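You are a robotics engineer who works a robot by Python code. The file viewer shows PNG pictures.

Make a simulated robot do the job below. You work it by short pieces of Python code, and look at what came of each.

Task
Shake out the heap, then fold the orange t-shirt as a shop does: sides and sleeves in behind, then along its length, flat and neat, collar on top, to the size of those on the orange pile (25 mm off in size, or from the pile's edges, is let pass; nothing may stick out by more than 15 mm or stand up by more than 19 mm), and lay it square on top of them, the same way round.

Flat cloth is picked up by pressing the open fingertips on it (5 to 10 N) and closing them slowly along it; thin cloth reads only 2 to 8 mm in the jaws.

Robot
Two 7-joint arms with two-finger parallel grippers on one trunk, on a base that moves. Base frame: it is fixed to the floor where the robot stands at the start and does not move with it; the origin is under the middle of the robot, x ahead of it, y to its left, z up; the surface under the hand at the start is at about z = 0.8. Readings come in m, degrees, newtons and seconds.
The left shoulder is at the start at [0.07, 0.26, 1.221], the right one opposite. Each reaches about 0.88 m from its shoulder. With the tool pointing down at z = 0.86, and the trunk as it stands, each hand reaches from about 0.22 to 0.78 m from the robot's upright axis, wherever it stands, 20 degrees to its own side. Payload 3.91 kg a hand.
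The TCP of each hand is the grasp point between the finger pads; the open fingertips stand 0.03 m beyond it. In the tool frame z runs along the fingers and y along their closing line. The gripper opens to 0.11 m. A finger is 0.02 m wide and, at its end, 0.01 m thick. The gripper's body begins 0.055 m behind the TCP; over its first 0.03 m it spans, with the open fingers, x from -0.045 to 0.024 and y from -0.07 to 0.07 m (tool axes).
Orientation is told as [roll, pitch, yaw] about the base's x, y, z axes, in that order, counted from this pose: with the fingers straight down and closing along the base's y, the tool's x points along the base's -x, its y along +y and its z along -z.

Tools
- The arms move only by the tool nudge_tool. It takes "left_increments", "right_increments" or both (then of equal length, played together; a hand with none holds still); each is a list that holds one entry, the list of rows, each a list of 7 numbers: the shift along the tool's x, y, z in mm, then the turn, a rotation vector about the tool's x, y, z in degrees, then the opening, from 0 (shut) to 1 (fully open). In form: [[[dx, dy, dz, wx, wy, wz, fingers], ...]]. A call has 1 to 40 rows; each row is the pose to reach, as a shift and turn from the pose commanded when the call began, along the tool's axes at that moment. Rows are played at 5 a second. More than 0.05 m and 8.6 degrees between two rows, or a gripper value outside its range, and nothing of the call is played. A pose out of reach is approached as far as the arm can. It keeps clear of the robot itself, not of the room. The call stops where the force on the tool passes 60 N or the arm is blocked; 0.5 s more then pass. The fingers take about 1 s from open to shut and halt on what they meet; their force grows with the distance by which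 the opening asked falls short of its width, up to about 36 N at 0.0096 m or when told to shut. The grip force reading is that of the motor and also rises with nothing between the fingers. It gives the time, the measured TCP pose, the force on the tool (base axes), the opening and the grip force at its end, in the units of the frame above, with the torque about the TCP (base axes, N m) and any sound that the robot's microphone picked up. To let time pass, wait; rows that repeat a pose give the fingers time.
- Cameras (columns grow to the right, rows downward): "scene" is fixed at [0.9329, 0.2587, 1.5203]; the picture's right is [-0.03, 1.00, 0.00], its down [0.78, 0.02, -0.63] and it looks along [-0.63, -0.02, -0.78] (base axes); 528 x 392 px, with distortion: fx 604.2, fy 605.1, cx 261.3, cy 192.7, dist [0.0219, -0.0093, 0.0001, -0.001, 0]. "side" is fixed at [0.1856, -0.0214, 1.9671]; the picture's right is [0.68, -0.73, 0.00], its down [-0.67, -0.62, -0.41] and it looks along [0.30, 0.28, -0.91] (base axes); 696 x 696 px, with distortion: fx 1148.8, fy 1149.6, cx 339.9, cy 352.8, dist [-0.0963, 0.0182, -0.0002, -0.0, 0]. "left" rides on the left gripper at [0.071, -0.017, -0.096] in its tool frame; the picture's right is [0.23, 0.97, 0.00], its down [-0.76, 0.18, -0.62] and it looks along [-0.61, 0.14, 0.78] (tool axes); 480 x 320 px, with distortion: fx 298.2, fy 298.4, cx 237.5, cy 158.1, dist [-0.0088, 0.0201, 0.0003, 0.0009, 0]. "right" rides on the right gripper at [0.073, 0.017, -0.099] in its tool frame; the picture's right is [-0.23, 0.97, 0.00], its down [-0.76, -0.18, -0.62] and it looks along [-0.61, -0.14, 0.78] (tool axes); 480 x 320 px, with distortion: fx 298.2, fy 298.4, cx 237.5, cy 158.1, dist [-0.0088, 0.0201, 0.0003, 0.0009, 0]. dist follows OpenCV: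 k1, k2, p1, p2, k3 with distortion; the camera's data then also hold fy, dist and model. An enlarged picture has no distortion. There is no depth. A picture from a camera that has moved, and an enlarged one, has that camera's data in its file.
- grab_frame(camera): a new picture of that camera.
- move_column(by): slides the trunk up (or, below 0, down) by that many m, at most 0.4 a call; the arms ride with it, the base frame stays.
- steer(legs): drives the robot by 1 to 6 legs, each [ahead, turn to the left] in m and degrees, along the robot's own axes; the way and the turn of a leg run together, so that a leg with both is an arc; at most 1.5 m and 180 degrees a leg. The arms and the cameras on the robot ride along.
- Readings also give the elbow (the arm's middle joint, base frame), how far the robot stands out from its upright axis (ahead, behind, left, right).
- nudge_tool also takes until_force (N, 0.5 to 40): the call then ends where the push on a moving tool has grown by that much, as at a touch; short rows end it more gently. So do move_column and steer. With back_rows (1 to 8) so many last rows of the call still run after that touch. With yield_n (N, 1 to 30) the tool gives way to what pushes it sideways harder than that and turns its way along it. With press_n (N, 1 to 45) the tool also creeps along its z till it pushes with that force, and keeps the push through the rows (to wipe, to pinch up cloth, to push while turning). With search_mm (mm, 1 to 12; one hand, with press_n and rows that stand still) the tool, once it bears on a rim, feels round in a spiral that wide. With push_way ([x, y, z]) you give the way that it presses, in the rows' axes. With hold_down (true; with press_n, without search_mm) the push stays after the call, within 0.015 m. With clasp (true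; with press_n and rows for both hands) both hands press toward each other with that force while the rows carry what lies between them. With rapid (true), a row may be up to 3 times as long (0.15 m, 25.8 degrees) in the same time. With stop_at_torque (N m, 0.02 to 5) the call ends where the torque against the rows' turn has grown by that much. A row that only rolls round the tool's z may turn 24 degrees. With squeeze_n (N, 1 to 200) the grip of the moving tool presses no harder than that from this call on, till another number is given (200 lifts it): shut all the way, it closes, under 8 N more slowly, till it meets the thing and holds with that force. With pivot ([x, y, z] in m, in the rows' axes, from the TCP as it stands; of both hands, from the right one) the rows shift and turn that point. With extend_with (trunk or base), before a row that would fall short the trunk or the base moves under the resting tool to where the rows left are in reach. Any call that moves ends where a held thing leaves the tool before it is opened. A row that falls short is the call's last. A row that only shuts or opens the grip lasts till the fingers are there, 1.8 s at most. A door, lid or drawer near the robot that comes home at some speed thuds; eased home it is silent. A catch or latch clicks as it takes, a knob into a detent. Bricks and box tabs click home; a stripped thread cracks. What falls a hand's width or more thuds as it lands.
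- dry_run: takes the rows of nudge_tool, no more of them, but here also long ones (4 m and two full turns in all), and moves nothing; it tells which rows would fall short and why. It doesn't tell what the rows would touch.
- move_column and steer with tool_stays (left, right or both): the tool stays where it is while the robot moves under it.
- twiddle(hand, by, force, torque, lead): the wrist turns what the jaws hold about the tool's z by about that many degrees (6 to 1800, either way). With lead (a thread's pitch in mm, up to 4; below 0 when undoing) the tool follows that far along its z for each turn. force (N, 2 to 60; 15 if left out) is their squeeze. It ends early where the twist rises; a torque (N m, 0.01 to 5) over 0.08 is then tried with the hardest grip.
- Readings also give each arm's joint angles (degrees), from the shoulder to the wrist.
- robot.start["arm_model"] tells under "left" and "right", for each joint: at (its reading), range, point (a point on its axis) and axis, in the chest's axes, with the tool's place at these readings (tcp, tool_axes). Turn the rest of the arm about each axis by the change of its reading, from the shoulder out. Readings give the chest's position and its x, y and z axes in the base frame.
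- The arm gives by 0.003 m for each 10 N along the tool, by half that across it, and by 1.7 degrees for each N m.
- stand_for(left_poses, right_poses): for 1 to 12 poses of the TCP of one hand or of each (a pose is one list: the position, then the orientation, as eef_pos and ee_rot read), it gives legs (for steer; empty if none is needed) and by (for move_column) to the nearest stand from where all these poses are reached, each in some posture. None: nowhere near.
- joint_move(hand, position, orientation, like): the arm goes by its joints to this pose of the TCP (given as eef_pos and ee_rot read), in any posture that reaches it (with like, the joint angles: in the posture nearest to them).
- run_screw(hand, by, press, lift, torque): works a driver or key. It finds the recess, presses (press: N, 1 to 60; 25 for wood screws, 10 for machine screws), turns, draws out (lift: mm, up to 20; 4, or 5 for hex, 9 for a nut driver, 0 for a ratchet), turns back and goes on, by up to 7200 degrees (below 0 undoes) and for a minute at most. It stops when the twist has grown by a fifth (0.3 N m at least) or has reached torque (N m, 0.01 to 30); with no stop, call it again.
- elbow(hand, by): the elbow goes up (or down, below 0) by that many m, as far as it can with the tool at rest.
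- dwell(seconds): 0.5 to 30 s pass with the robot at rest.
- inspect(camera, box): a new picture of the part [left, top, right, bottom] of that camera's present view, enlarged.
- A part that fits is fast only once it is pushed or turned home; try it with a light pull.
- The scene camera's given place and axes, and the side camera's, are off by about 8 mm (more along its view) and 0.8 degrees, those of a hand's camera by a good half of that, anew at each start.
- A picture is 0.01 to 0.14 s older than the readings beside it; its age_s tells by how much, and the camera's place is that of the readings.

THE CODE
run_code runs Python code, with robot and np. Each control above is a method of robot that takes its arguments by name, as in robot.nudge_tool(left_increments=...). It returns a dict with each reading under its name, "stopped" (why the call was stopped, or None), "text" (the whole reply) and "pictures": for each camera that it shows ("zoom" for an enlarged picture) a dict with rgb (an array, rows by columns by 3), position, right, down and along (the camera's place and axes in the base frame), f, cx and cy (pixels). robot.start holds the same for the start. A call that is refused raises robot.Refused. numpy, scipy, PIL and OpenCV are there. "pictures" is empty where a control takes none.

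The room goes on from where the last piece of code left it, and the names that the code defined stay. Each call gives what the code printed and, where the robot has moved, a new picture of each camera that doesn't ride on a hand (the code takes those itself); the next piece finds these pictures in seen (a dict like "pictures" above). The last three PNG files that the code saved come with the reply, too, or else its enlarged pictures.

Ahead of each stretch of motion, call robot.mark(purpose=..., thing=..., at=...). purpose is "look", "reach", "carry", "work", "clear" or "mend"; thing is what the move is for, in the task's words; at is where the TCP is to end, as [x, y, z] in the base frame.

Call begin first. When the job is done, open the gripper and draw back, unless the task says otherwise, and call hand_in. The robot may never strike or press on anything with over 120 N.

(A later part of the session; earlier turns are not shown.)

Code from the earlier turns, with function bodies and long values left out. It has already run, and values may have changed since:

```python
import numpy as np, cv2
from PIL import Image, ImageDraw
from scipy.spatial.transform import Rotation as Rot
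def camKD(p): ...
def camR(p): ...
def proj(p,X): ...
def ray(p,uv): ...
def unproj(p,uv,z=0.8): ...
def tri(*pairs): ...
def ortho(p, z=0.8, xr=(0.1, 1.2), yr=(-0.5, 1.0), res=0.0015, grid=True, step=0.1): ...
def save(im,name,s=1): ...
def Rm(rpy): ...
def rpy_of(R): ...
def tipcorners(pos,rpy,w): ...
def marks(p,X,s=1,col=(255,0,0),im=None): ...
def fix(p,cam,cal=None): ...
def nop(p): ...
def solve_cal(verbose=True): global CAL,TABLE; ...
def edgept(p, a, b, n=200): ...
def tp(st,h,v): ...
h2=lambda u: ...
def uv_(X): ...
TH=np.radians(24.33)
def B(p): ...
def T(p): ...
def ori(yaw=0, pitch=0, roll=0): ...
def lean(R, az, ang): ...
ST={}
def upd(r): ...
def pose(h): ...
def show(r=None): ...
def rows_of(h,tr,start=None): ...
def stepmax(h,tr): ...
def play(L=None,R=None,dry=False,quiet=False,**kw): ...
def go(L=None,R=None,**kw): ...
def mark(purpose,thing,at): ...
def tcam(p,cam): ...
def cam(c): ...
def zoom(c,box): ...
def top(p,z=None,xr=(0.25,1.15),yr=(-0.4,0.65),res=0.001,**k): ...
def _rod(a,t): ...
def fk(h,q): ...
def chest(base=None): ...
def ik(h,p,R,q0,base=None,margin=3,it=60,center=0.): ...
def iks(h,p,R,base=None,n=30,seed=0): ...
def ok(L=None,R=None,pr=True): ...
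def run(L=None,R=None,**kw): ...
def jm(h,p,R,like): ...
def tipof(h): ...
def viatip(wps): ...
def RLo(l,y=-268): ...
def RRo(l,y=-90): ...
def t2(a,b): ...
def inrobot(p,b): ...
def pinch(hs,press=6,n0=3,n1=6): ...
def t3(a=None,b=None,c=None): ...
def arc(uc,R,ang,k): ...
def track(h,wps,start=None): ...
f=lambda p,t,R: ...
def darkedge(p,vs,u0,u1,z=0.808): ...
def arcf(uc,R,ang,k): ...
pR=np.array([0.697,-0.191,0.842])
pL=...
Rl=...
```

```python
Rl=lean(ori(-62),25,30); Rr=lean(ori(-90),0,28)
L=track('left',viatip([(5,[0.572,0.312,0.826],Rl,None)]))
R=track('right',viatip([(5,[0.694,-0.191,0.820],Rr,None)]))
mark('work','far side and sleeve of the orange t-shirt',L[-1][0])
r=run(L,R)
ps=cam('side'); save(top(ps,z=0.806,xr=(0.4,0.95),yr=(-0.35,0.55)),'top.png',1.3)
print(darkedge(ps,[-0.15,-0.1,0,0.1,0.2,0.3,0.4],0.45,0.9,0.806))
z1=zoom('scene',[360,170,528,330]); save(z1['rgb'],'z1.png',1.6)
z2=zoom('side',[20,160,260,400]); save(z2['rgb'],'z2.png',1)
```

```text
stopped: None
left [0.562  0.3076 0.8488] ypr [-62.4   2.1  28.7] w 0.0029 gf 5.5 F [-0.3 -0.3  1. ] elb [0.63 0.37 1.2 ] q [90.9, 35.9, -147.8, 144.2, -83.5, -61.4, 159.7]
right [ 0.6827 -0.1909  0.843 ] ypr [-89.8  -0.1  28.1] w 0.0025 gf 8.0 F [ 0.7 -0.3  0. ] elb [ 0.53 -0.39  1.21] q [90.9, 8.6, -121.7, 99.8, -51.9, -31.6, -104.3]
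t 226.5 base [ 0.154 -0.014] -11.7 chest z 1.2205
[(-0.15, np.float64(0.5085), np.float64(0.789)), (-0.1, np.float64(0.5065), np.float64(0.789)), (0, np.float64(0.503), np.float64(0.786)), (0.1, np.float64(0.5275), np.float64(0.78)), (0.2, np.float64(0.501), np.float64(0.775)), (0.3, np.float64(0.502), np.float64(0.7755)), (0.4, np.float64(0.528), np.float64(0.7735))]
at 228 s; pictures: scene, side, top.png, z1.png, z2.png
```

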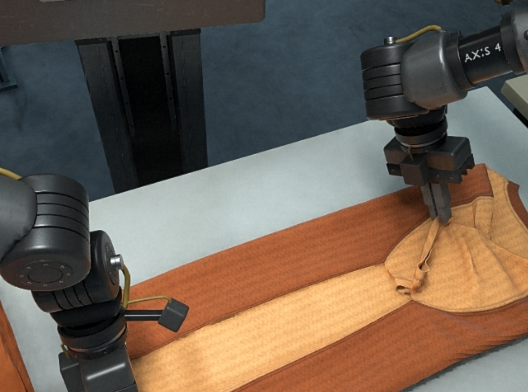

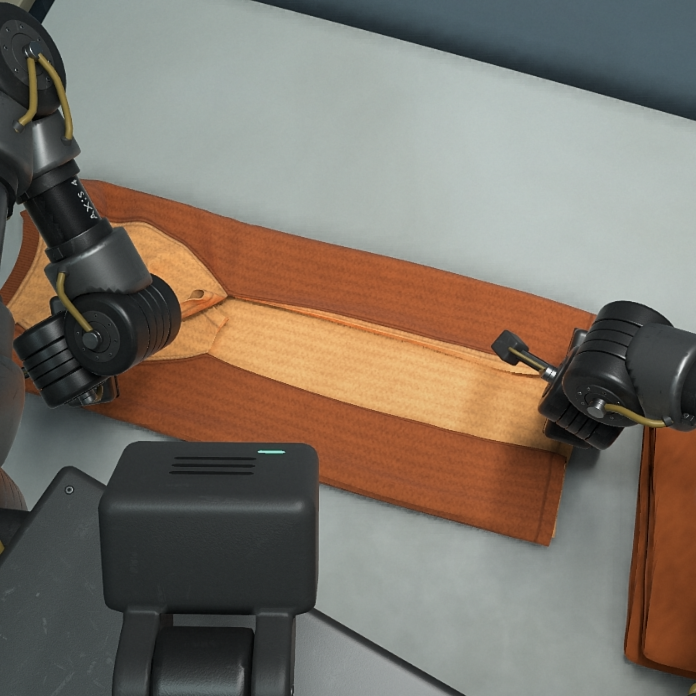

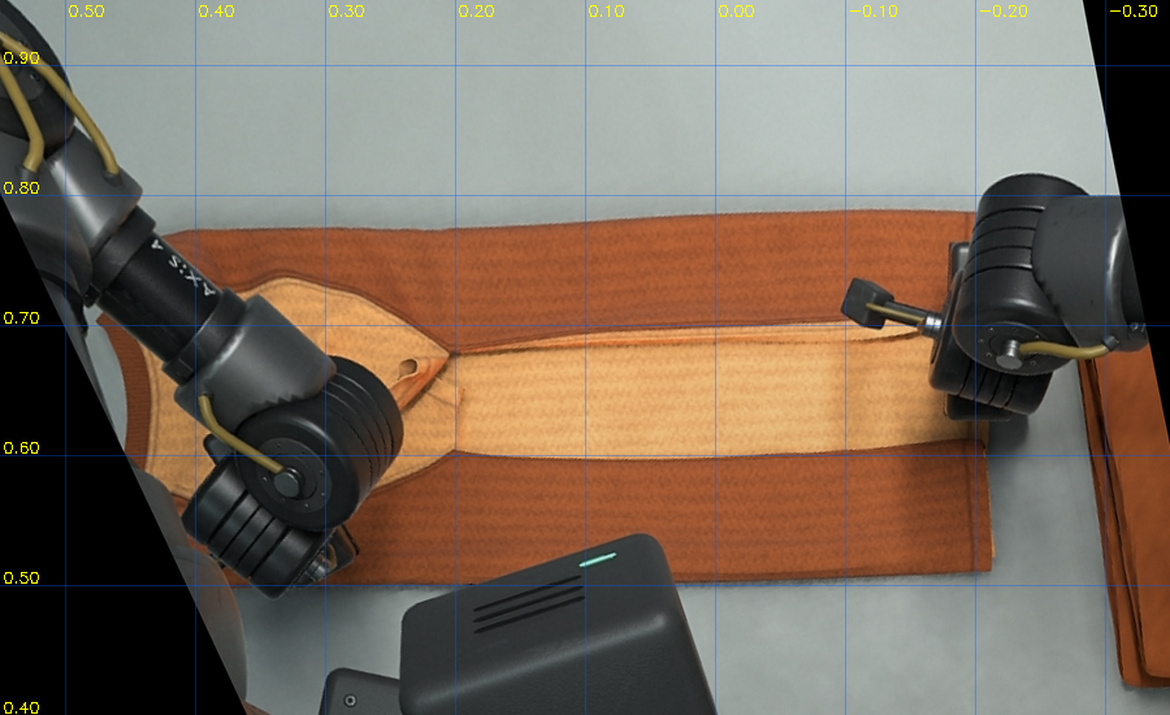

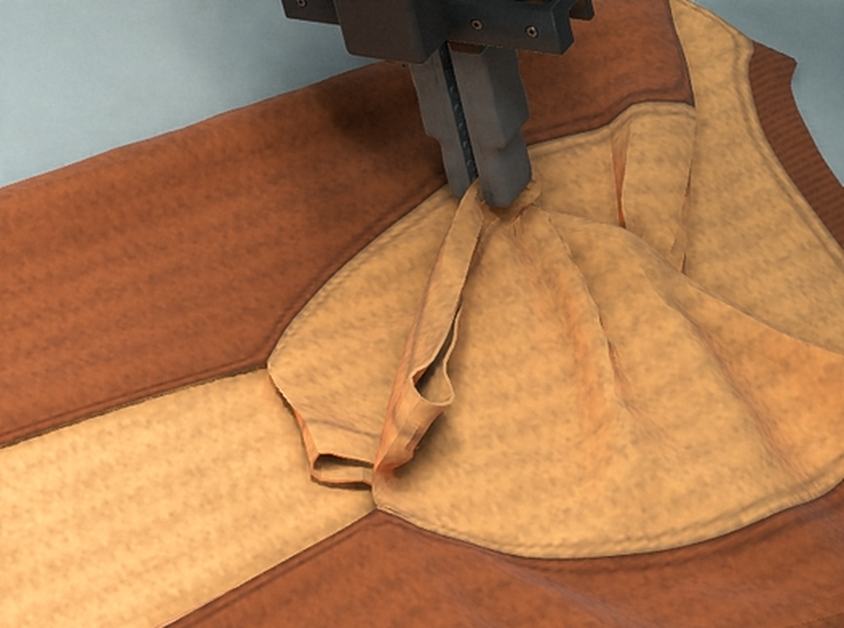

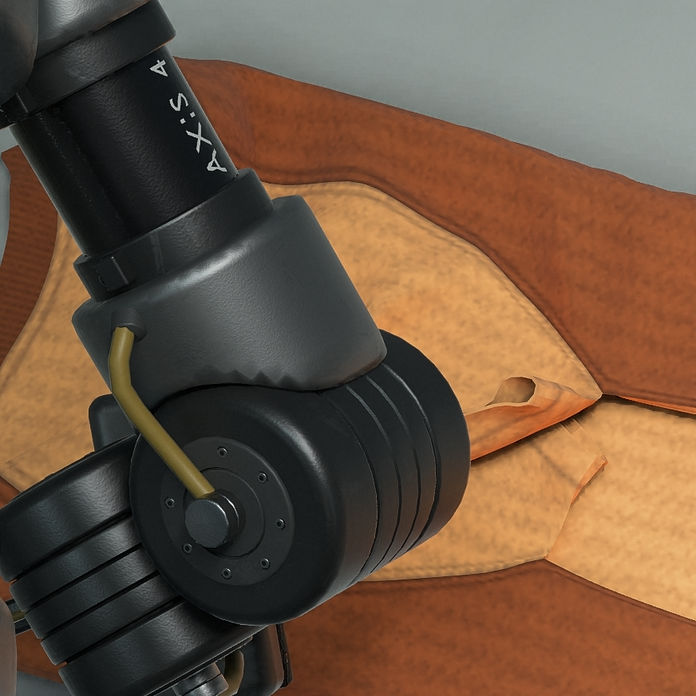

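```python
pl,Rl=pose('left'); pr,Rr=pose('right')
d=np.array([-np.cos(np.radians(38)),-np.sin(np.radians(38)),0])
L=track('left',[(2,pl+[0,0,0.005]+d*0.003,None,0.22),(3,pl+d*0.024+[0.004,0,0.010],lean(ori(-62),25,22),0.25),(4,pl+d*0.02+[0.02,0,0.11],ori(-80),0.3)])
R=track('right',[(2,pr+[-0.002,0,0.006],None,0.22),(3,pr+[-0.02,0,0.012],lean(ori(-90),0,20),0.25),(4,pr+[-0.04,-0.01,0.11],ori(-105),0.3)])
mark('clear','orange t-shirt',L[-1][0])
r=run(L,R)
ps=cam('side'); save(top(ps,z=0.806,xr=(0.4,0.95),yr=(-0.35,0.55)),'top.png',1.3)
print(darkedge(ps,[-0.15,-0.1,0,0.1,0.2,0.3,0.4],0.45,0.9,0.806))
z1=zoom('scene',[360,170,528,330]); save(z1['rgb'],'z1.png',1.6)
z2=zoom('side',[20,160,260,400]); save(z2['rgb'],'z2.png',1)
```

```text
NOT PLAYED: left hand would fall short: row 2, 3, 4, 5 (row 2: joint 3, 4, 5 at its end (1 is at the shoulder); short by 0.005 m and 0.0 degrees; another posture of the arm reaches the last pose; with extend_with the robot looks for a place from which the rows are in reach)
Traceback (most recent call last):
  File "code87", line 6, in <module>
    r=run(L,R)
RuntimeError: dry run failed
at 228 s; pictures: scene, side
```

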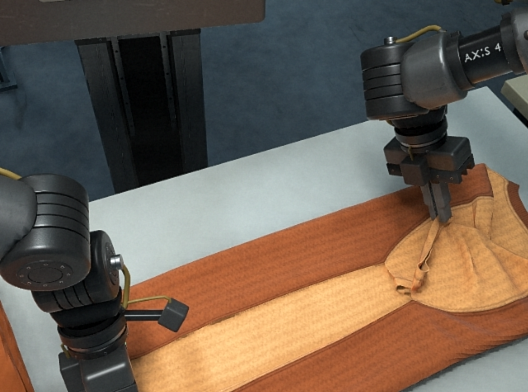

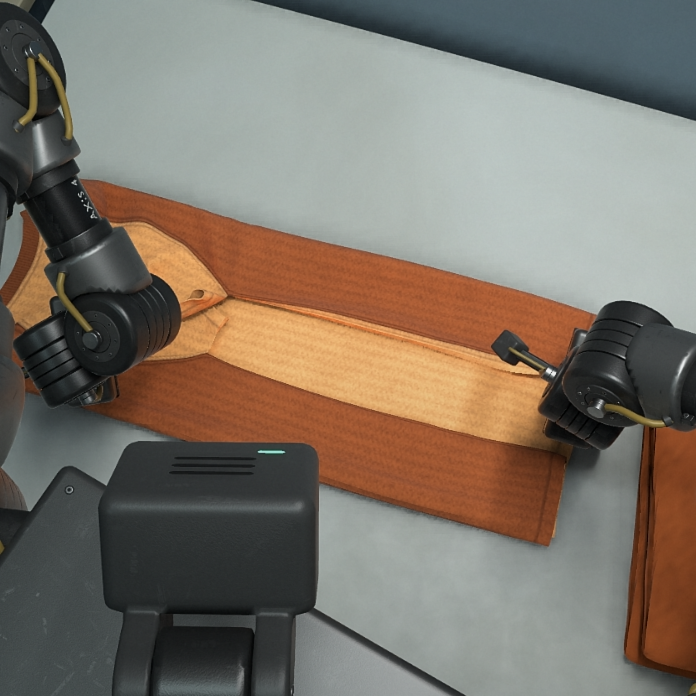

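```python
L=track('left',[(2,pl+[0,0,0.003]+d*0.002,lean(ori(-62),25,25),0.22),(3,pl+d*0.020+[0.004,0,0.012],lean(ori(-63),25,13),0.25),(4,pl+d*0.02+[0.03,0,0.11],ori(-80),0.3)])
print([round((p+Q[:,2]*0.03)[2],4) for p,Q,g in L])
r=run(L,R)
ps=cam('side'); save(top(ps,z=0.806,xr=(0.4,0.95),yr=(-0.35,0.55)),'top.png',1.3)
print(darkedge(ps,[-0.15,-0.1,0,0.1,0.2,0.3,0.4],0.45,0.9,0.806))
z1=zoom('scene',[360,170,528,330]); save(z1['rgb'],'z1.png',1.6)
z2=zoom('side',[20,160,260,400]); save(z2['rgb'],'z2.png',1)
```

```text
[np.float64(0.8233), np.float64(0.8246), np.float64(0.8259), np.float64(0.8279), np.float64(0.8316), np.float64(0.8425), np.float64(0.8642), np.float64(0.8938), np.float64(0.9288)]
stopped: None
left [0.5766 0.2943 0.9591] ypr [-79.8  -0.2  -0.1] w 0.0317 gf 0.0 F [-0.1 -0.  -0.3] elb [0.52 0.51 1.29] q [116.1, 63.9, -124.9, 137.6, -74.5, -0.4, 92.1]
right [ 0.6415 -0.2012  0.9533] ypr [-105.    -0.2    0.3] w 0.0317 gf 0.0 F [ 0.5 -0.2  0.3] elb [ 0.53 -0.4   1.29] q [102.1, 10.1, -110.5, 96.4, -70.3, 9.5, -90.7]
t 230.1 base [ 0.154 -0.014] -11.7 chest z 1.2224
[(-0.15, np.float64(0.5085), np.float64(0.848)), (-0.1, np.float64(0.5065), np.float64(0.79)), (0, np.float64(0.503), np.float64(0.787)), (0.1, np.float64(0.5275), np.float64(0.7815)), (0.2, np.float64(0.501), np.float64(0.7755)), (0.3, np.float64(0.501), np.float64(0.7755)), (0.4, np.float64(0.497), np.float64(0.6005))]
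at 230 s; pictures: scene, side, top.png, z1.png, z2.png
```

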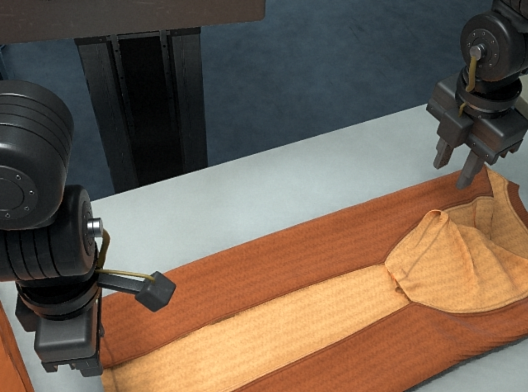

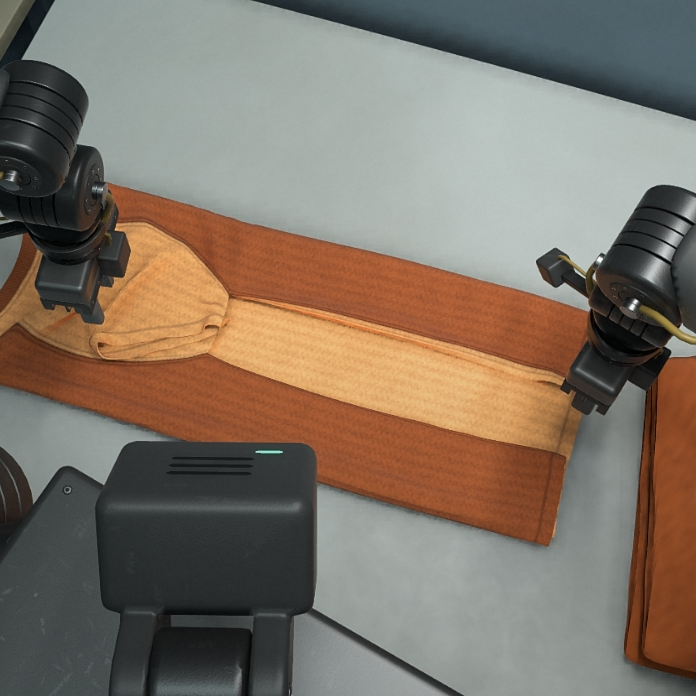

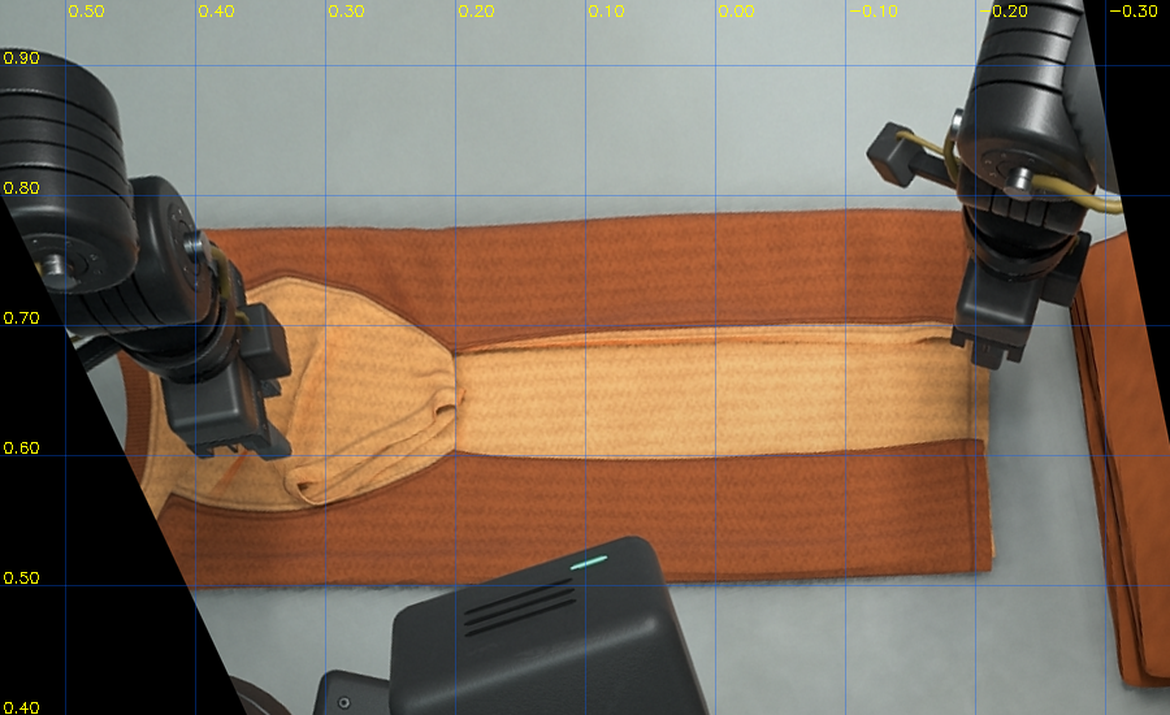

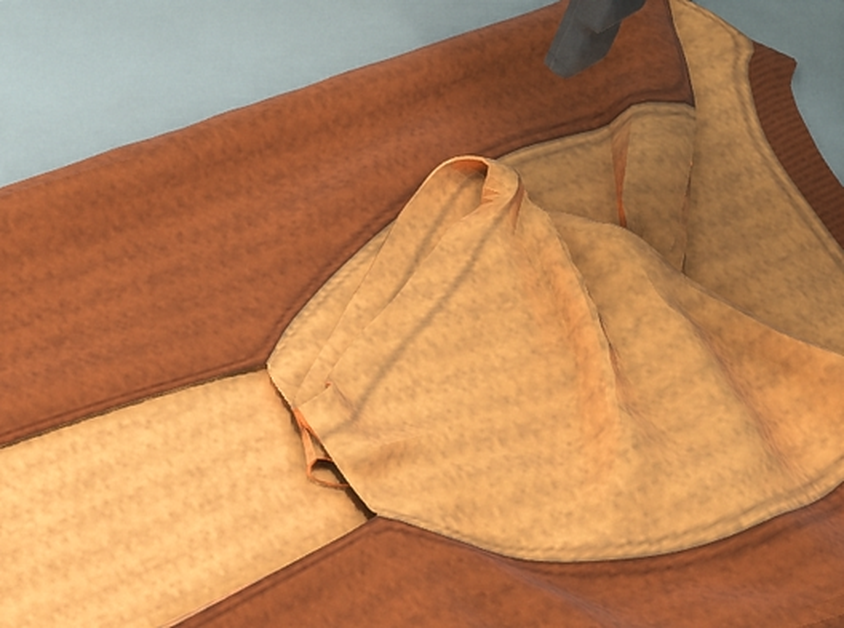

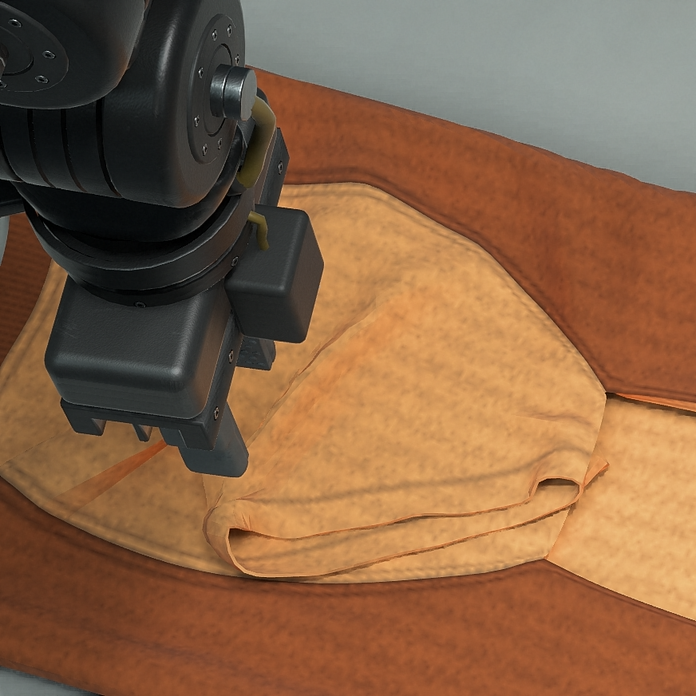

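```python
pl_=cam('left'); pr_=cam('right')
save(pl_['rgb'],'l.png',2); save(pr_['rgb'],'r.png',2)
print('cuff top',tri((z1,(489/1.6,172/1.6)),(z2,(230,528))))
z3=zoom('scene',[440,150,528,330]); save(z3['rgb'],'z3.png',1.6)
import os; print(sorted(os.listdir('/workdir/runs/start0'))[:200])
print(robot.start['text'][:3000])
```

```text
cuff top (array([0.56985107, 0.31285607, 0.827703  ]), [0.0006002170313996839, 0.000600217031399813])
['.link', '.mark', '.new', '.shown', 'hands0.png', 'helpers.py', 'l.png', 'l0.png', 'left0.png', 'now.json', 'o.png', 'o2.png', 'o_right.png', 'o_scene.png', 'o_side.png', 'pics', 'printed.txt', 'r.png', 'right0.png', 'scene.png', 'scene0.png', 'side.png', 'side0.png', 't.png', 'top.png', 'z0.png', 'z1.png', 'z2.png', 'z3.png', 'z4.png', 'z_left.png', 'z_right.png', 'zr.png']
time: 0.0
left_eef_pos: [0.4016, 0.4867, 1.0515]
left_ee_rot: [0.0, 0.0, 0.0]
left_wrist_force: [0.0, 0.0, 0.0]
left_moment: [0.0, 0.0, 0.0]
left_grip_width: 0.11
left_gripper_force: 0.1
left_joint angles: [-25.5, 124.4, 14.7, 118.4, -61.9, 19.9, 135.6]
left_elbow: [0.192, 0.568, 1.407]
right_eef_pos: [0.456, 0.0104, 1.0361]
right_ee_rot: [-0.1, 0.1, 0.1]
right_wrist_force: [0.0, 0.0, 0.0]
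right_moment: [0.0, 0.0, 0.0]
right_grip_width: 0.11
right_gripper_force: 0.1
right_joint angles: [131.0, -10.1, -131.7, 103.8, -33.9, 29.2, -156.8]
right_elbow: [0.362, -0.171, 1.447]
trunk travel left (down, up): [-0.731, 0.209]
robot x, y, heading: [-0.0019, -0.0008, -0.0]
stands out: [0.51, 0.28, 0.65, 0.33]
chest position: [0.0002, 0.0003, 1.221]
chest axes: [[1.0, 0.0, -0.0002], [0.0, 1.0, -0.0002], [0.0002, 0.0002, 1.0]]
at 230 s; pictures: l.png, r.png, z3.png
```

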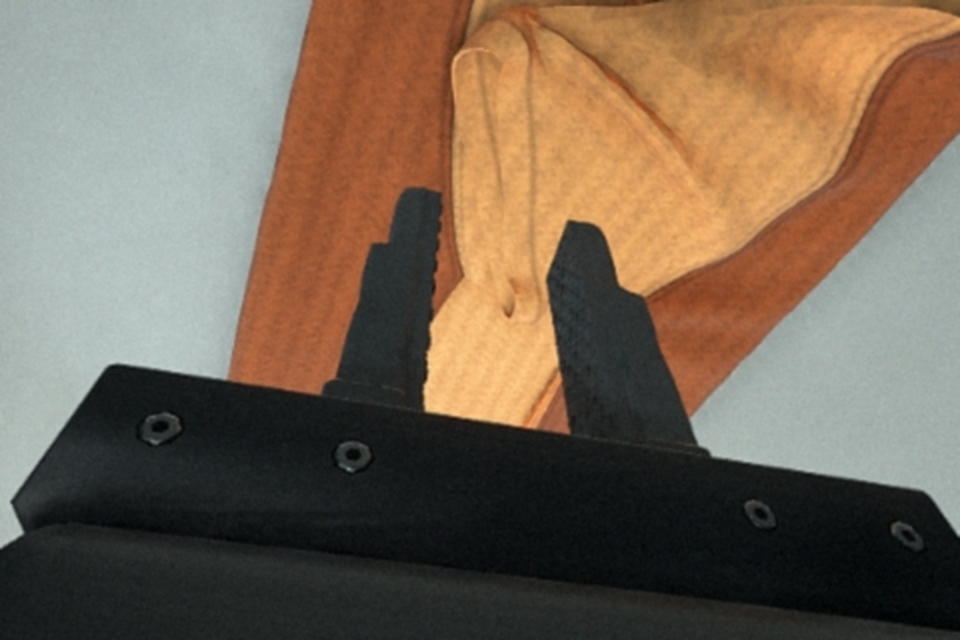

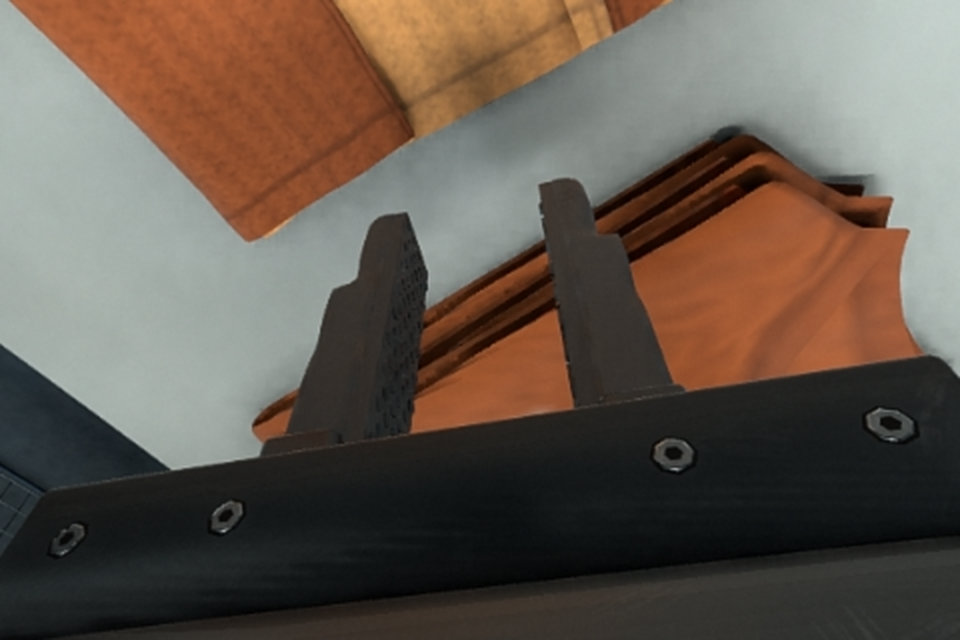

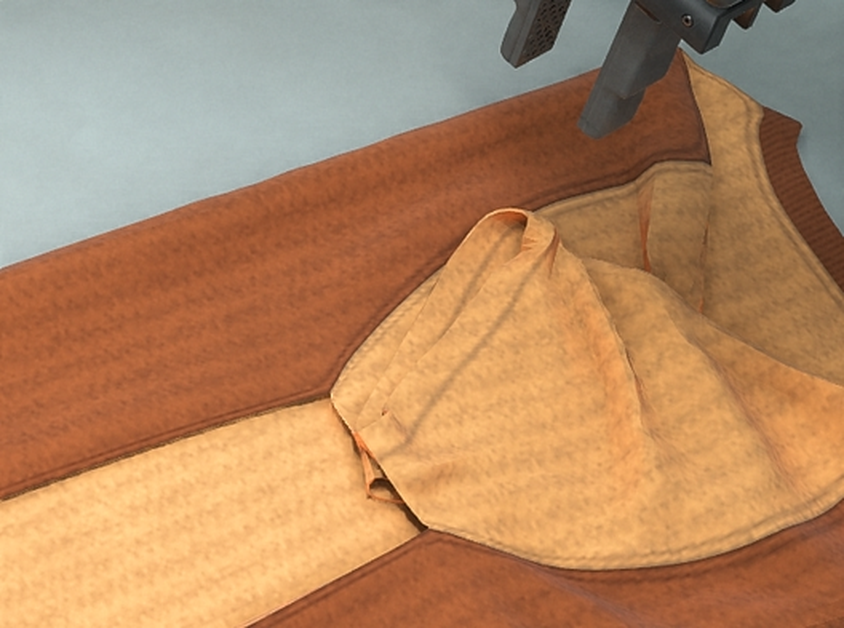

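View /workdir/runs/start0/side0.png

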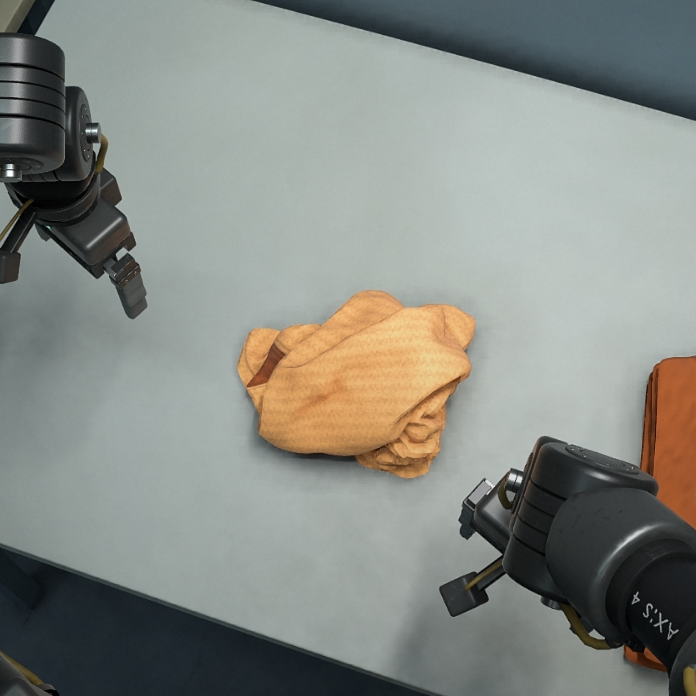

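View /workdir/runs/start0/scene0.png

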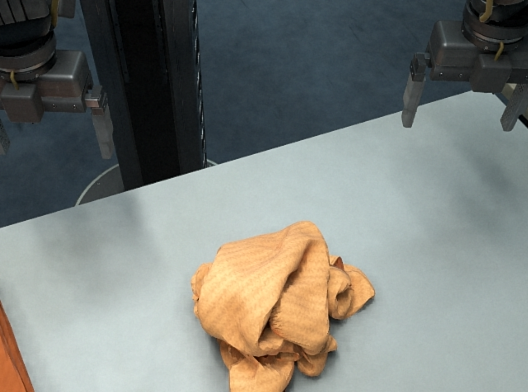

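View /workdir/runs/start0/hands0.png

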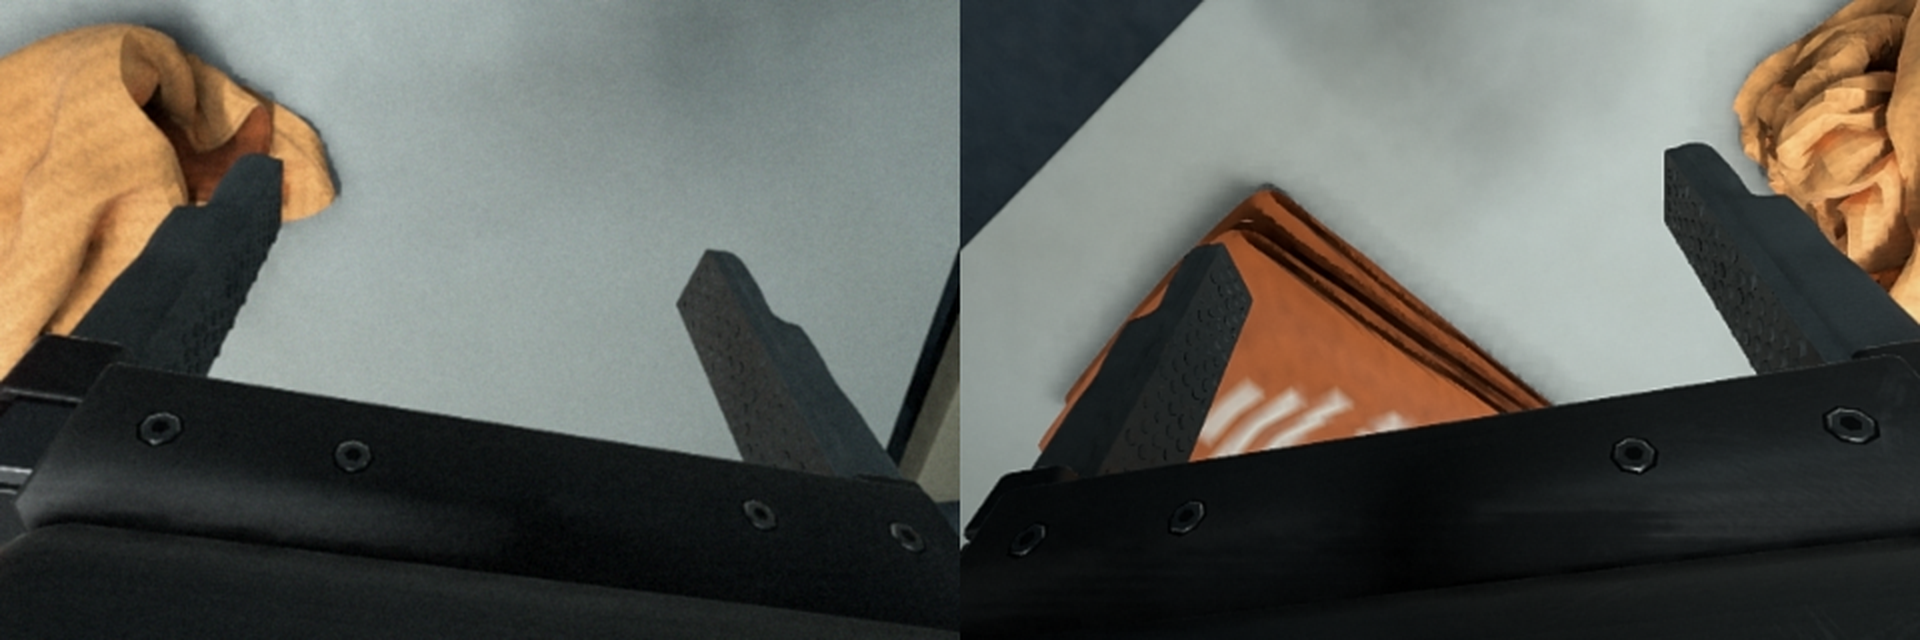

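```python
ps=cam('side'); pc=cam('scene')
for uv in [(32,608),(44,590),(20,572)]: print(unproj(ps,uv,0.0))
im=Image.open('/workdir/runs/start0/side0.png').crop((0,520,180,696)).resize((900,880),Image.BICUBIC)
a=np.asarray(im).astype(float); a=np.clip((a/255)**0.5*255*1.2,0,255).astype(np.uint8); Image.fromarray(a).save('o.png')
for z in (0.2,0.3,0.4):
    print(z,[np.linalg.norm(unproj(pc,uv,z)[:2]).round(3) for uv in [(77,205),(95,178),(117,165),(215,163)]])
```

```text
[[ 0.36624783  0.52215692 -0.        ]]
[[0.4018104  0.51501421 0.        ]]
[[ 0.41715855  0.56781326 -0.        ]]
0.2 [np.float64(0.333), np.float64(0.35), np.float64(0.35), np.float64(0.34)]
0.3 [np.float64(0.37), np.float64(0.367), np.float64(0.36), np.float64(0.363)]
0.4 [np.float64(0.444), np.float64(0.429), np.float64(0.418), np.float64(0.428)]
at 230 s; pictures: o.png
```

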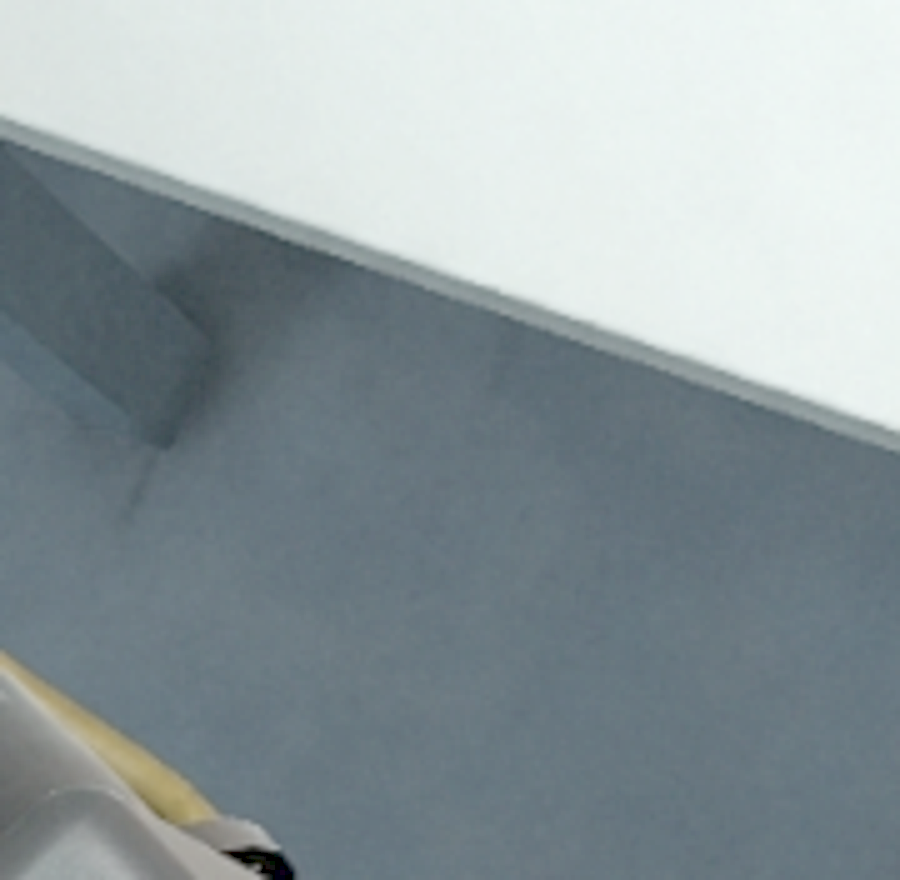

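```python
import dis
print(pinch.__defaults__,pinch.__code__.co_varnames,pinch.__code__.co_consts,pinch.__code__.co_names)
zh=zoom('side',[480,290,680,560]); save(top(zh,z=0.804,xr=(0.48,0.82),yr=(-0.28,-0.1),res=0.0004,step=0.02),'t.png',1)
save(top(pr_,z=0.804,xr=(0.48,0.82),yr=(-0.28,-0.1),res=0.0004,step=0.02),'o.png',1)
base=(0.203,-0.024,-11.7,1.222)
for h,pts in (('left',[(0.755,-0.203,0.835),(0.755,-0.22,1.19),(0.75,-0.1,1.16),(0.745,0.1,1.05),(0.745,0.21,0.85)]),('right',[(0.54,-0.203,0.835),(0.54,-0.22,1.19),(0.535,-0.1,1.16),(0.53,0.1,1.05),(0.53,0.21,0.85)])):
    q=ST[h+'_joint angles']
    for p in pts:
        q,e,el=ik(h,np.array(p),ori(-180),q,base=base,center=15,it=80); print(h,p,q.round(0),round(e,4),el.round(2))
```

```text
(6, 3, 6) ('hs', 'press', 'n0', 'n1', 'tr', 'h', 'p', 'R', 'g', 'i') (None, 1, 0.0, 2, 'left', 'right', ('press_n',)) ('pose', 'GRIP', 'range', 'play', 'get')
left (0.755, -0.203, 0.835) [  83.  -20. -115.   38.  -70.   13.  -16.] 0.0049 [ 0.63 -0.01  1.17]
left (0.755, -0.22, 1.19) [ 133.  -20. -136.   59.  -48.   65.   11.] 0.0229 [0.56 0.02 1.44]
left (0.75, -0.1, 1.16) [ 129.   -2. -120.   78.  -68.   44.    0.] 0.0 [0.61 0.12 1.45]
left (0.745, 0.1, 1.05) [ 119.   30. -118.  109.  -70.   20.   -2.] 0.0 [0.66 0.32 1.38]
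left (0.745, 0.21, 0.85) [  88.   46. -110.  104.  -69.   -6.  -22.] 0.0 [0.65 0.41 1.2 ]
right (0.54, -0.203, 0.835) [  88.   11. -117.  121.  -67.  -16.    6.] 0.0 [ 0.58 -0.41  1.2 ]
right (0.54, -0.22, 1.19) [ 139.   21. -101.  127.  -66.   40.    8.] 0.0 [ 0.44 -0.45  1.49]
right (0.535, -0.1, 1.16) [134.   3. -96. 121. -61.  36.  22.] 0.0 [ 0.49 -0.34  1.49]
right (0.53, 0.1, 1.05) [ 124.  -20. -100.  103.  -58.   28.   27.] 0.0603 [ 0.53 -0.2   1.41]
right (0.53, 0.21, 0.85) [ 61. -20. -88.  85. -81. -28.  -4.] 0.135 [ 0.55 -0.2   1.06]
at 230 s; pictures: t.png, o.png
```

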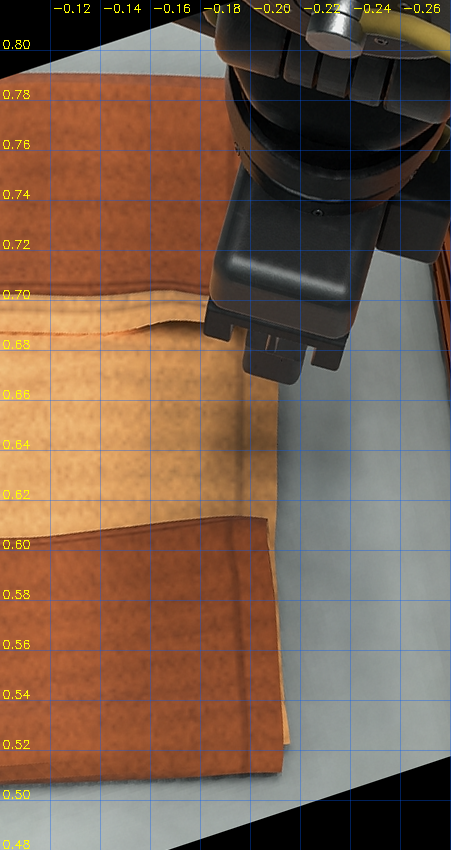

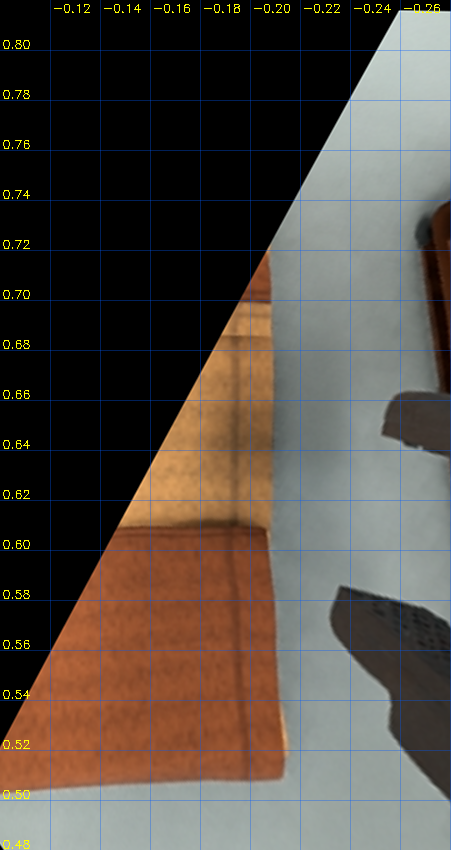

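```python
def links(h,q,base=None):
    c,C=chest(base); a,A,pts,axs=fk(h,q); P=np.vstack([pts,a]); P=c+P@C.T
    return [P[1],P[3],P[4],P[5],P[7]]
def samp(P,n=15): return np.vstack([np.linspace(P[i],P[i+1],n) for i in range(len(P)-1)])
def clear2(ql,qr,base=None):
    a=samp(links('left',ql,base)); b=samp(links('right',qr,base))
    return np.linalg.norm(a[:,None]-b[None],axis=2).min()
QL0=[90,20,-118,80,-68,5,-15]; QR0=[90,15,-117,110,-67,-10,5]
def test(base,pl,pr,Rl=ori(-180),Rr=ori(-180),ql=QL0,qr=QR0):
    ql,el,_=ik('left',np.array(pl),Rl,ql,base=base,center=15,it=80); qr,er,_=ik('right',np.array(pr),Rr,qr,base=base,center=15,it=80)
    return f"{ql.round(0)} {el:.3f} | {qr.round(0)} {er:.3f} clr {clear2(ql,qr,base):.3f}"
for b in [(0.154,-0.014),(0.2,-0.035),(0.22,0.0)]:
    for hd in (-25,-35):
        print(b,hd,'A ',test((*b,hd,1.222),(0.755,-0.203,0.835),(0.54,-0.203,0.835)))
        print(b,hd,'A2',test((*b,hd,1.222),(0.755,-0.22,1.19),(0.54,-0.22,1.19)))
    for hd in (0,10,20):
        print(b,hd,'M ',test((*b,hd,1.222),(0.75,-0.08,1.16),(0.535,-0.08,1.16)))
        print(b,hd,'B ',test((*b,hd,1.222),(0.745,0.2,0.85),(0.53,0.2,0.85)))
```

```text
(0.154, -0.014) -25 A  [  84.   -2. -111.   47.  -70.   10.  -13.] 0.000 | [  88.   -2. -114.   98.  -67.   -5.  -16.] 0.000 clr 0.179
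(0.154, -0.014) -25 A2 [ 128.  -12. -144.   52.  -62.   66.   -3.] 0.000 | [ 136.    4. -108.  103.  -65.   42.  -14.] 0.000 clr 0.126
(0.154, -0.014) -35 A  [  86.   16. -111.   69.  -68.    4.   -1.] 0.000 | [  87.  -12. -112.   86.  -69.   -2.  -26.] 0.000 clr 0.204
(0.154, -0.014) -35 A2 [ 130.    6. -132.   68.  -73.   50.   -1.] 0.000 | [ 137.   -7. -108.   91.  -63.   45.  -22.] 0.000 clr 0.156
(0.154, -0.014) 0 M  [ 128.  -20. -137.   56.  -51.   63.   -5.] 0.018 | [ 134.   12. -102.  121.  -64.   35.   23.] 0.000 clr 0.116
(0.154, -0.014) 0 B  [  88.   21. -112.   75.  -68.    4.  -35.] 0.000 | [ 73. -20. -92.  76. -81. -16.   4.] 0.063 clr 0.188
(0.154, -0.014) 10 M  [ 131.  -20. -129.   65.  -45.   59.   -1.] 0.082 | [ 135.   22. -101.  131.  -65.   35.   33.] 0.000 clr 0.128
(0.154, -0.014) 10 B  [  87.    3. -112.   56.  -70.   10.  -45.] 0.000 | [ 79. -20. -98.  73. -81.  -9.  13.] 0.013 clr 0.121
(0.154, -0.014) 20 M  [114. -20. -89.  58. -81.  21. -27.] 0.122 | [ 138.   32. -100.  141.  -67.   37.   42.] 0.000 clr 0.147
(0.154, -0.014) 20 B  [  86.  -19. -132.   31.  -63.   32.  -51.] 0.000 | [  89.  -13. -112.   86.  -68.    0.   30.] 0.000 clr 0.056
(0.2, -0.035) -25 A  [  86.    5. -112.   69.  -68.    4.    1.] 0.000 | [  88.   -3. -115.  107.  -67.   -9.   -6.] 0.000 clr 0.196
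(0.2, -0.035) -25 A2 [ 131.   -3. -127.   69.  -69.   52.    3.] 0.000 | [ 137.    6. -102.  113.  -63.   41.   -3.] 0.000 clr 0.157
(0.2, -0.035) -35 A  [  87.   20. -111.   85.  -67.   -1.   10.] 0.000 | [  87.  -12. -113.   97.  -68.   -6.  -16.] 0.000 clr 0.209
(0.2, -0.035) -35 A2 [ 133.   12. -125.   84.  -71.   44.   11.] 0.000 | [ 138.   -4. -101.  103.  -62.   43.  -12.] 0.000 clr 0.172
(0.2, -0.035) 0 M  [ 129.  -15. -123.   65.  -66.   52.  -10.] 0.000 | [134.   9. -96. 127. -62.  35.  35.] 0.000 clr 0.137
(0.2, -0.035) 0 B  [  89.   28. -112.   90.  -68.   -1.  -28.] 0.000 | [ 70. -20. -92.  82. -81. -19.   9.] 0.083 clr 0.199
(0.2, -0.035) 10 M  [ 132.  -20. -124.   68.  -51.   54.   -3.] 0.037 | [135.  18. -95. 136. -63.  36.  45.] 0.000 clr 0.130
(0.2, -0.035) 10 B  [  89.   12. -112.   75.  -68.    4.  -36.] 0.000 | [ 76. -20. -97.  80. -81. -12.  19.] 0.035 clr 0.157
(0.2, -0.035) 20 M  [122. -20. -99.  64. -77.  36. -22.] 0.090 | [ 167.   10. -140.  141.  -19.   35.   47.] 0.012 clr 0.132
(0.2, -0.035) 20 B  [  87.   -4. -112.   57.  -70.    9.  -47.] 0.000 | [  88.  -19. -111.   86.  -69.   -0.   35.] 0.000 clr 0.115
(0.22, 0.0) -25 A  [  86.   -1. -112.   65.  -69.    5.    2.] 0.000 | [  88.    3. -116.  113.  -67.  -12.   -6.] 0.000 clr 0.191
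(0.22, 0.0) -25 A2 [ 131.   -9. -128.   65.  -68.   55.    6.] 0.000 | [ 138.   12. -102.  118.  -64.   40.   -4.] 0.000 clr 0.155
(0.22, 0.0) -35 A  [  87.   14. -112.   81.  -67.    1.   12.] 0.000 | [  88.   -7. -114.  104.  -67.   -8.  -16.] 0.000 clr 0.204
(0.22, 0.0) -35 A2 [ 133.    7. -124.   81.  -70.   46.   14.] 0.000 | [ 137.    2. -102.  108.  -63.   41.  -13.] 0.000 clr 0.170
(0.22, 0.0) 0 M  [ 130.  -19. -122.   64.  -64.   53.   -5.] 0.000 | [135.  14. -93. 135. -62.  35.  38.] 0.000 clr 0.141
(0.22, 0.0) 0 B  [  90.   25. -112.   94.  -67.   -2.  -21.] 0.000 | [ 73. -20. -96.  88. -81. -16.  16.] 0.062 clr 0.188
(0.22, 0.0) 10 M  [ 124.  -20. -105.   62.  -78.   42.  -16.] 0.053 | [ 167.    8. -137.  141.  -17.   34.   42.] 0.005 clr 0.145
(0.22, 0.0) 10 B  [  89.   10. -113.   81.  -67.    3.  -28.] 0.000 | [  78.  -20. -100.   88.  -81.  -11.   27.] 0.018 clr 0.162
(0.22, 0.0) 20 M  [ 127.  -20. -103.   71.  -71.   46.  -13.] 0.119 | [ 167.   15. -137.  141.  -25.   41.   46.] 0.042 clr 0.105
(0.22, 0.0) 20 B  [  88.   -5. -112.   64.  -69.    7.  -39.] 0.000 | [  89.  -17. -112.   97.  -69.   -3.   43.] 0.000 clr 0.136
at 230 s; pictures: none, as the robot has not moved
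```

```python
def basenow():
    b=ST['robot x, y, heading']; p=T([b[0],b[1],0]); return np.array([p[0],p[1],b[2]-np.degrees(TH)])
def asif(base,p,R):
    n=basenow(); Q=Rot.from_euler('z',n[2]-base[2],degrees=True).as_matrix()
    return Q@(np.asarray(p,float)-[base[0],base[1],0])+[n[0],n[1],0],Q@R
def drytest(seq):
    # seq: list of (base,(pl,Rl),(pr,Rr))
    L=[(*asif(b,*l),0.4) for b,l,r in seq]; R=[(*asif(b,*r),0.4) for b,l,r in seq]
    return robot.dry_run(left_increments=[rows_of('left',L)],right_increments=[rows_of('right',R)])['text']
O=ori(-180)
def pair(v,z,ul=0.75,ur=0.535,Rl=O,Rr=O): return ((ul,v,z),Rl),((ur,v,z),Rr)
for b,hs,vs in [((0.2,-0.035),(-30,-15,20),0.2),((0.2,-0.035),(-30,-15,12),0.14),((0.2,0.04),(-35,-20,8),0.15),((0.2,0.1),(-40,-25,6),0.2),((0.154,-0.014),(-30,-18,14),0.14)]:
    seq=[((*b,hs[0]),*pair(-0.15,0.97)),((*b,hs[0]),*pair(-0.203,0.835)),((*b,hs[0]),*pair(-0.25,1.19)),((*b,hs[1]),*pair(vs-0.3,1.16)),((*b,(hs[1]+hs[2])/2),*pair(vs-0.14,1.08)),((*b,hs[2]),*pair(vs,0.85))]
    print(b,hs,vs,drytest(seq)); print('   ',test((*b,hs[2],1.222),(0.745,vs,0.85),(0.53,vs,0.85)))
print(drytest([((0.2,0,0),((0.6,0.03,0.95),O),((0.55,0.0,0.95),O))]))
```

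```text
(0.2, -0.035) (-30, -15, 20) 0.2 every row is in reach
    [  87.   -4. -112.   57.  -70.    9.  -47.] 0.000 | [  88.  -19. -111.   86.  -69.   -0.   35.] 0.000 clr 0.115
(0.2, -0.035) (-30, -15, 12) 0.14 every row is in reach
    [  88.    2. -112.   70.  -68.    6.  -33.] 0.000 | [  88.  -19. -111.   93.  -69.   -2.   34.] 0.000 clr 0.154
(0.2, 0.04) (-35, -20, 8) 0.15 every row is in reach
    [  88.   -1. -112.   71.  -68.    6.  -25.] 0.000 | [  89.  -15. -113.  103.  -68.   -6.   35.] 0.000 clr 0.165
(0.2, 0.1) (-40, -25, 6) 0.2 every row is in reach
    [  89.    1. -112.   73.  -68.    5.  -22.] 0.000 | [  89.  -15. -113.  103.  -68.   -6.   34.] 0.000 clr 0.170
(0.154, -0.014) (-30, -18, 14) 0.14 every row is in reach
    [  86.  -13. -115.   40.  -71.   15.  -48.] 0.000 | [  89.  -12. -112.   94.  -68.   -2.   29.] 0.000 clr 0.097
left hand would fall short: row 1 (row 1: the arm would meet the other arm; short by 0.044 m and 14.0 degrees; another posture of the arm reaches the last pose; with extend_with the robot looks for a place from which the rows are in reach)
right hand would fall short: row 1 (row 1: the arm would meet the other arm; short by 0.021 m and 9.0 degrees; another posture of the arm reaches the last pose; with extend_with the robot looks for a place from which the rows are in reach)
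at 230 s; pictures: scene, side
```

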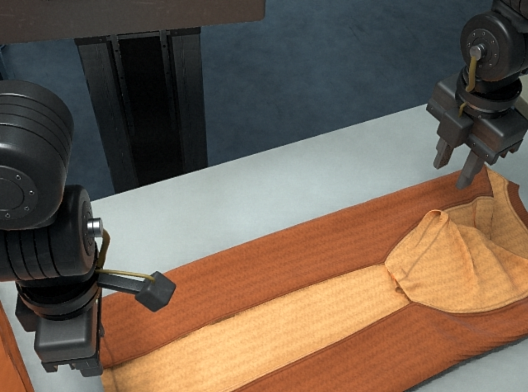

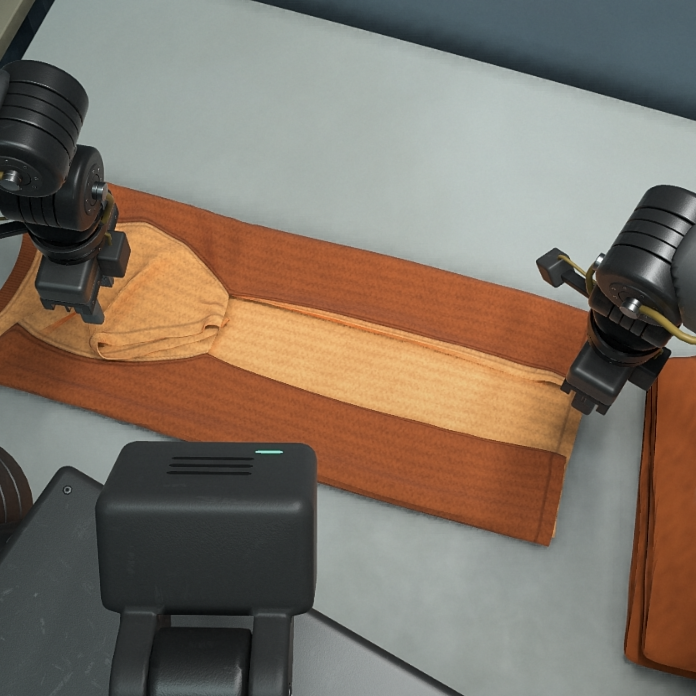

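```python
mark('reach','hem of the orange t-shirt',[0.755,-0.203,0.835])
r=upd(robot.steer(legs=[[0.052,-17]])); show(r)
ps=cam('side'); save(top(ps,z=0.806,xr=(0.4,0.95),yr=(-0.35,0.55)),'top.png',1.3)
zh=zoom('side',[480,290,680,560]); save(top(zh,z=0.804,xr=(0.48,0.82),yr=(-0.28,-0.1),res=0.0004,step=0.02),'t.png',1)
pl_=cam('left'); save(pl_['rgb'],'l.png',2)
```

```text
stopped: None
left [0.6983 0.1375 0.9589] ypr [-96.8  -0.3  -0.1] w 0.0317 gf 0.1 F [-0.2 -0.2 -0.1] elb [0.7  0.36 1.29] q [116.1, 63.8, -124.9, 137.5, -74.5, -0.5, 92.2]
right [ 0.6152 -0.3551  0.9519] ypr [-122.1   -0.2   -0.2] w 0.0317 gf 0.1 F [ 0.2 -0.5  0.2] elb [ 0.45 -0.51  1.29] q [101.9, 9.9, -110.6, 95.7, -70.3, 10.1, -91.3]
t 231.9 base [ 0.204 -0.032] -28.9 chest z 1.2224
at 232 s; pictures: scene, side, top.png, t.png, l.png
```

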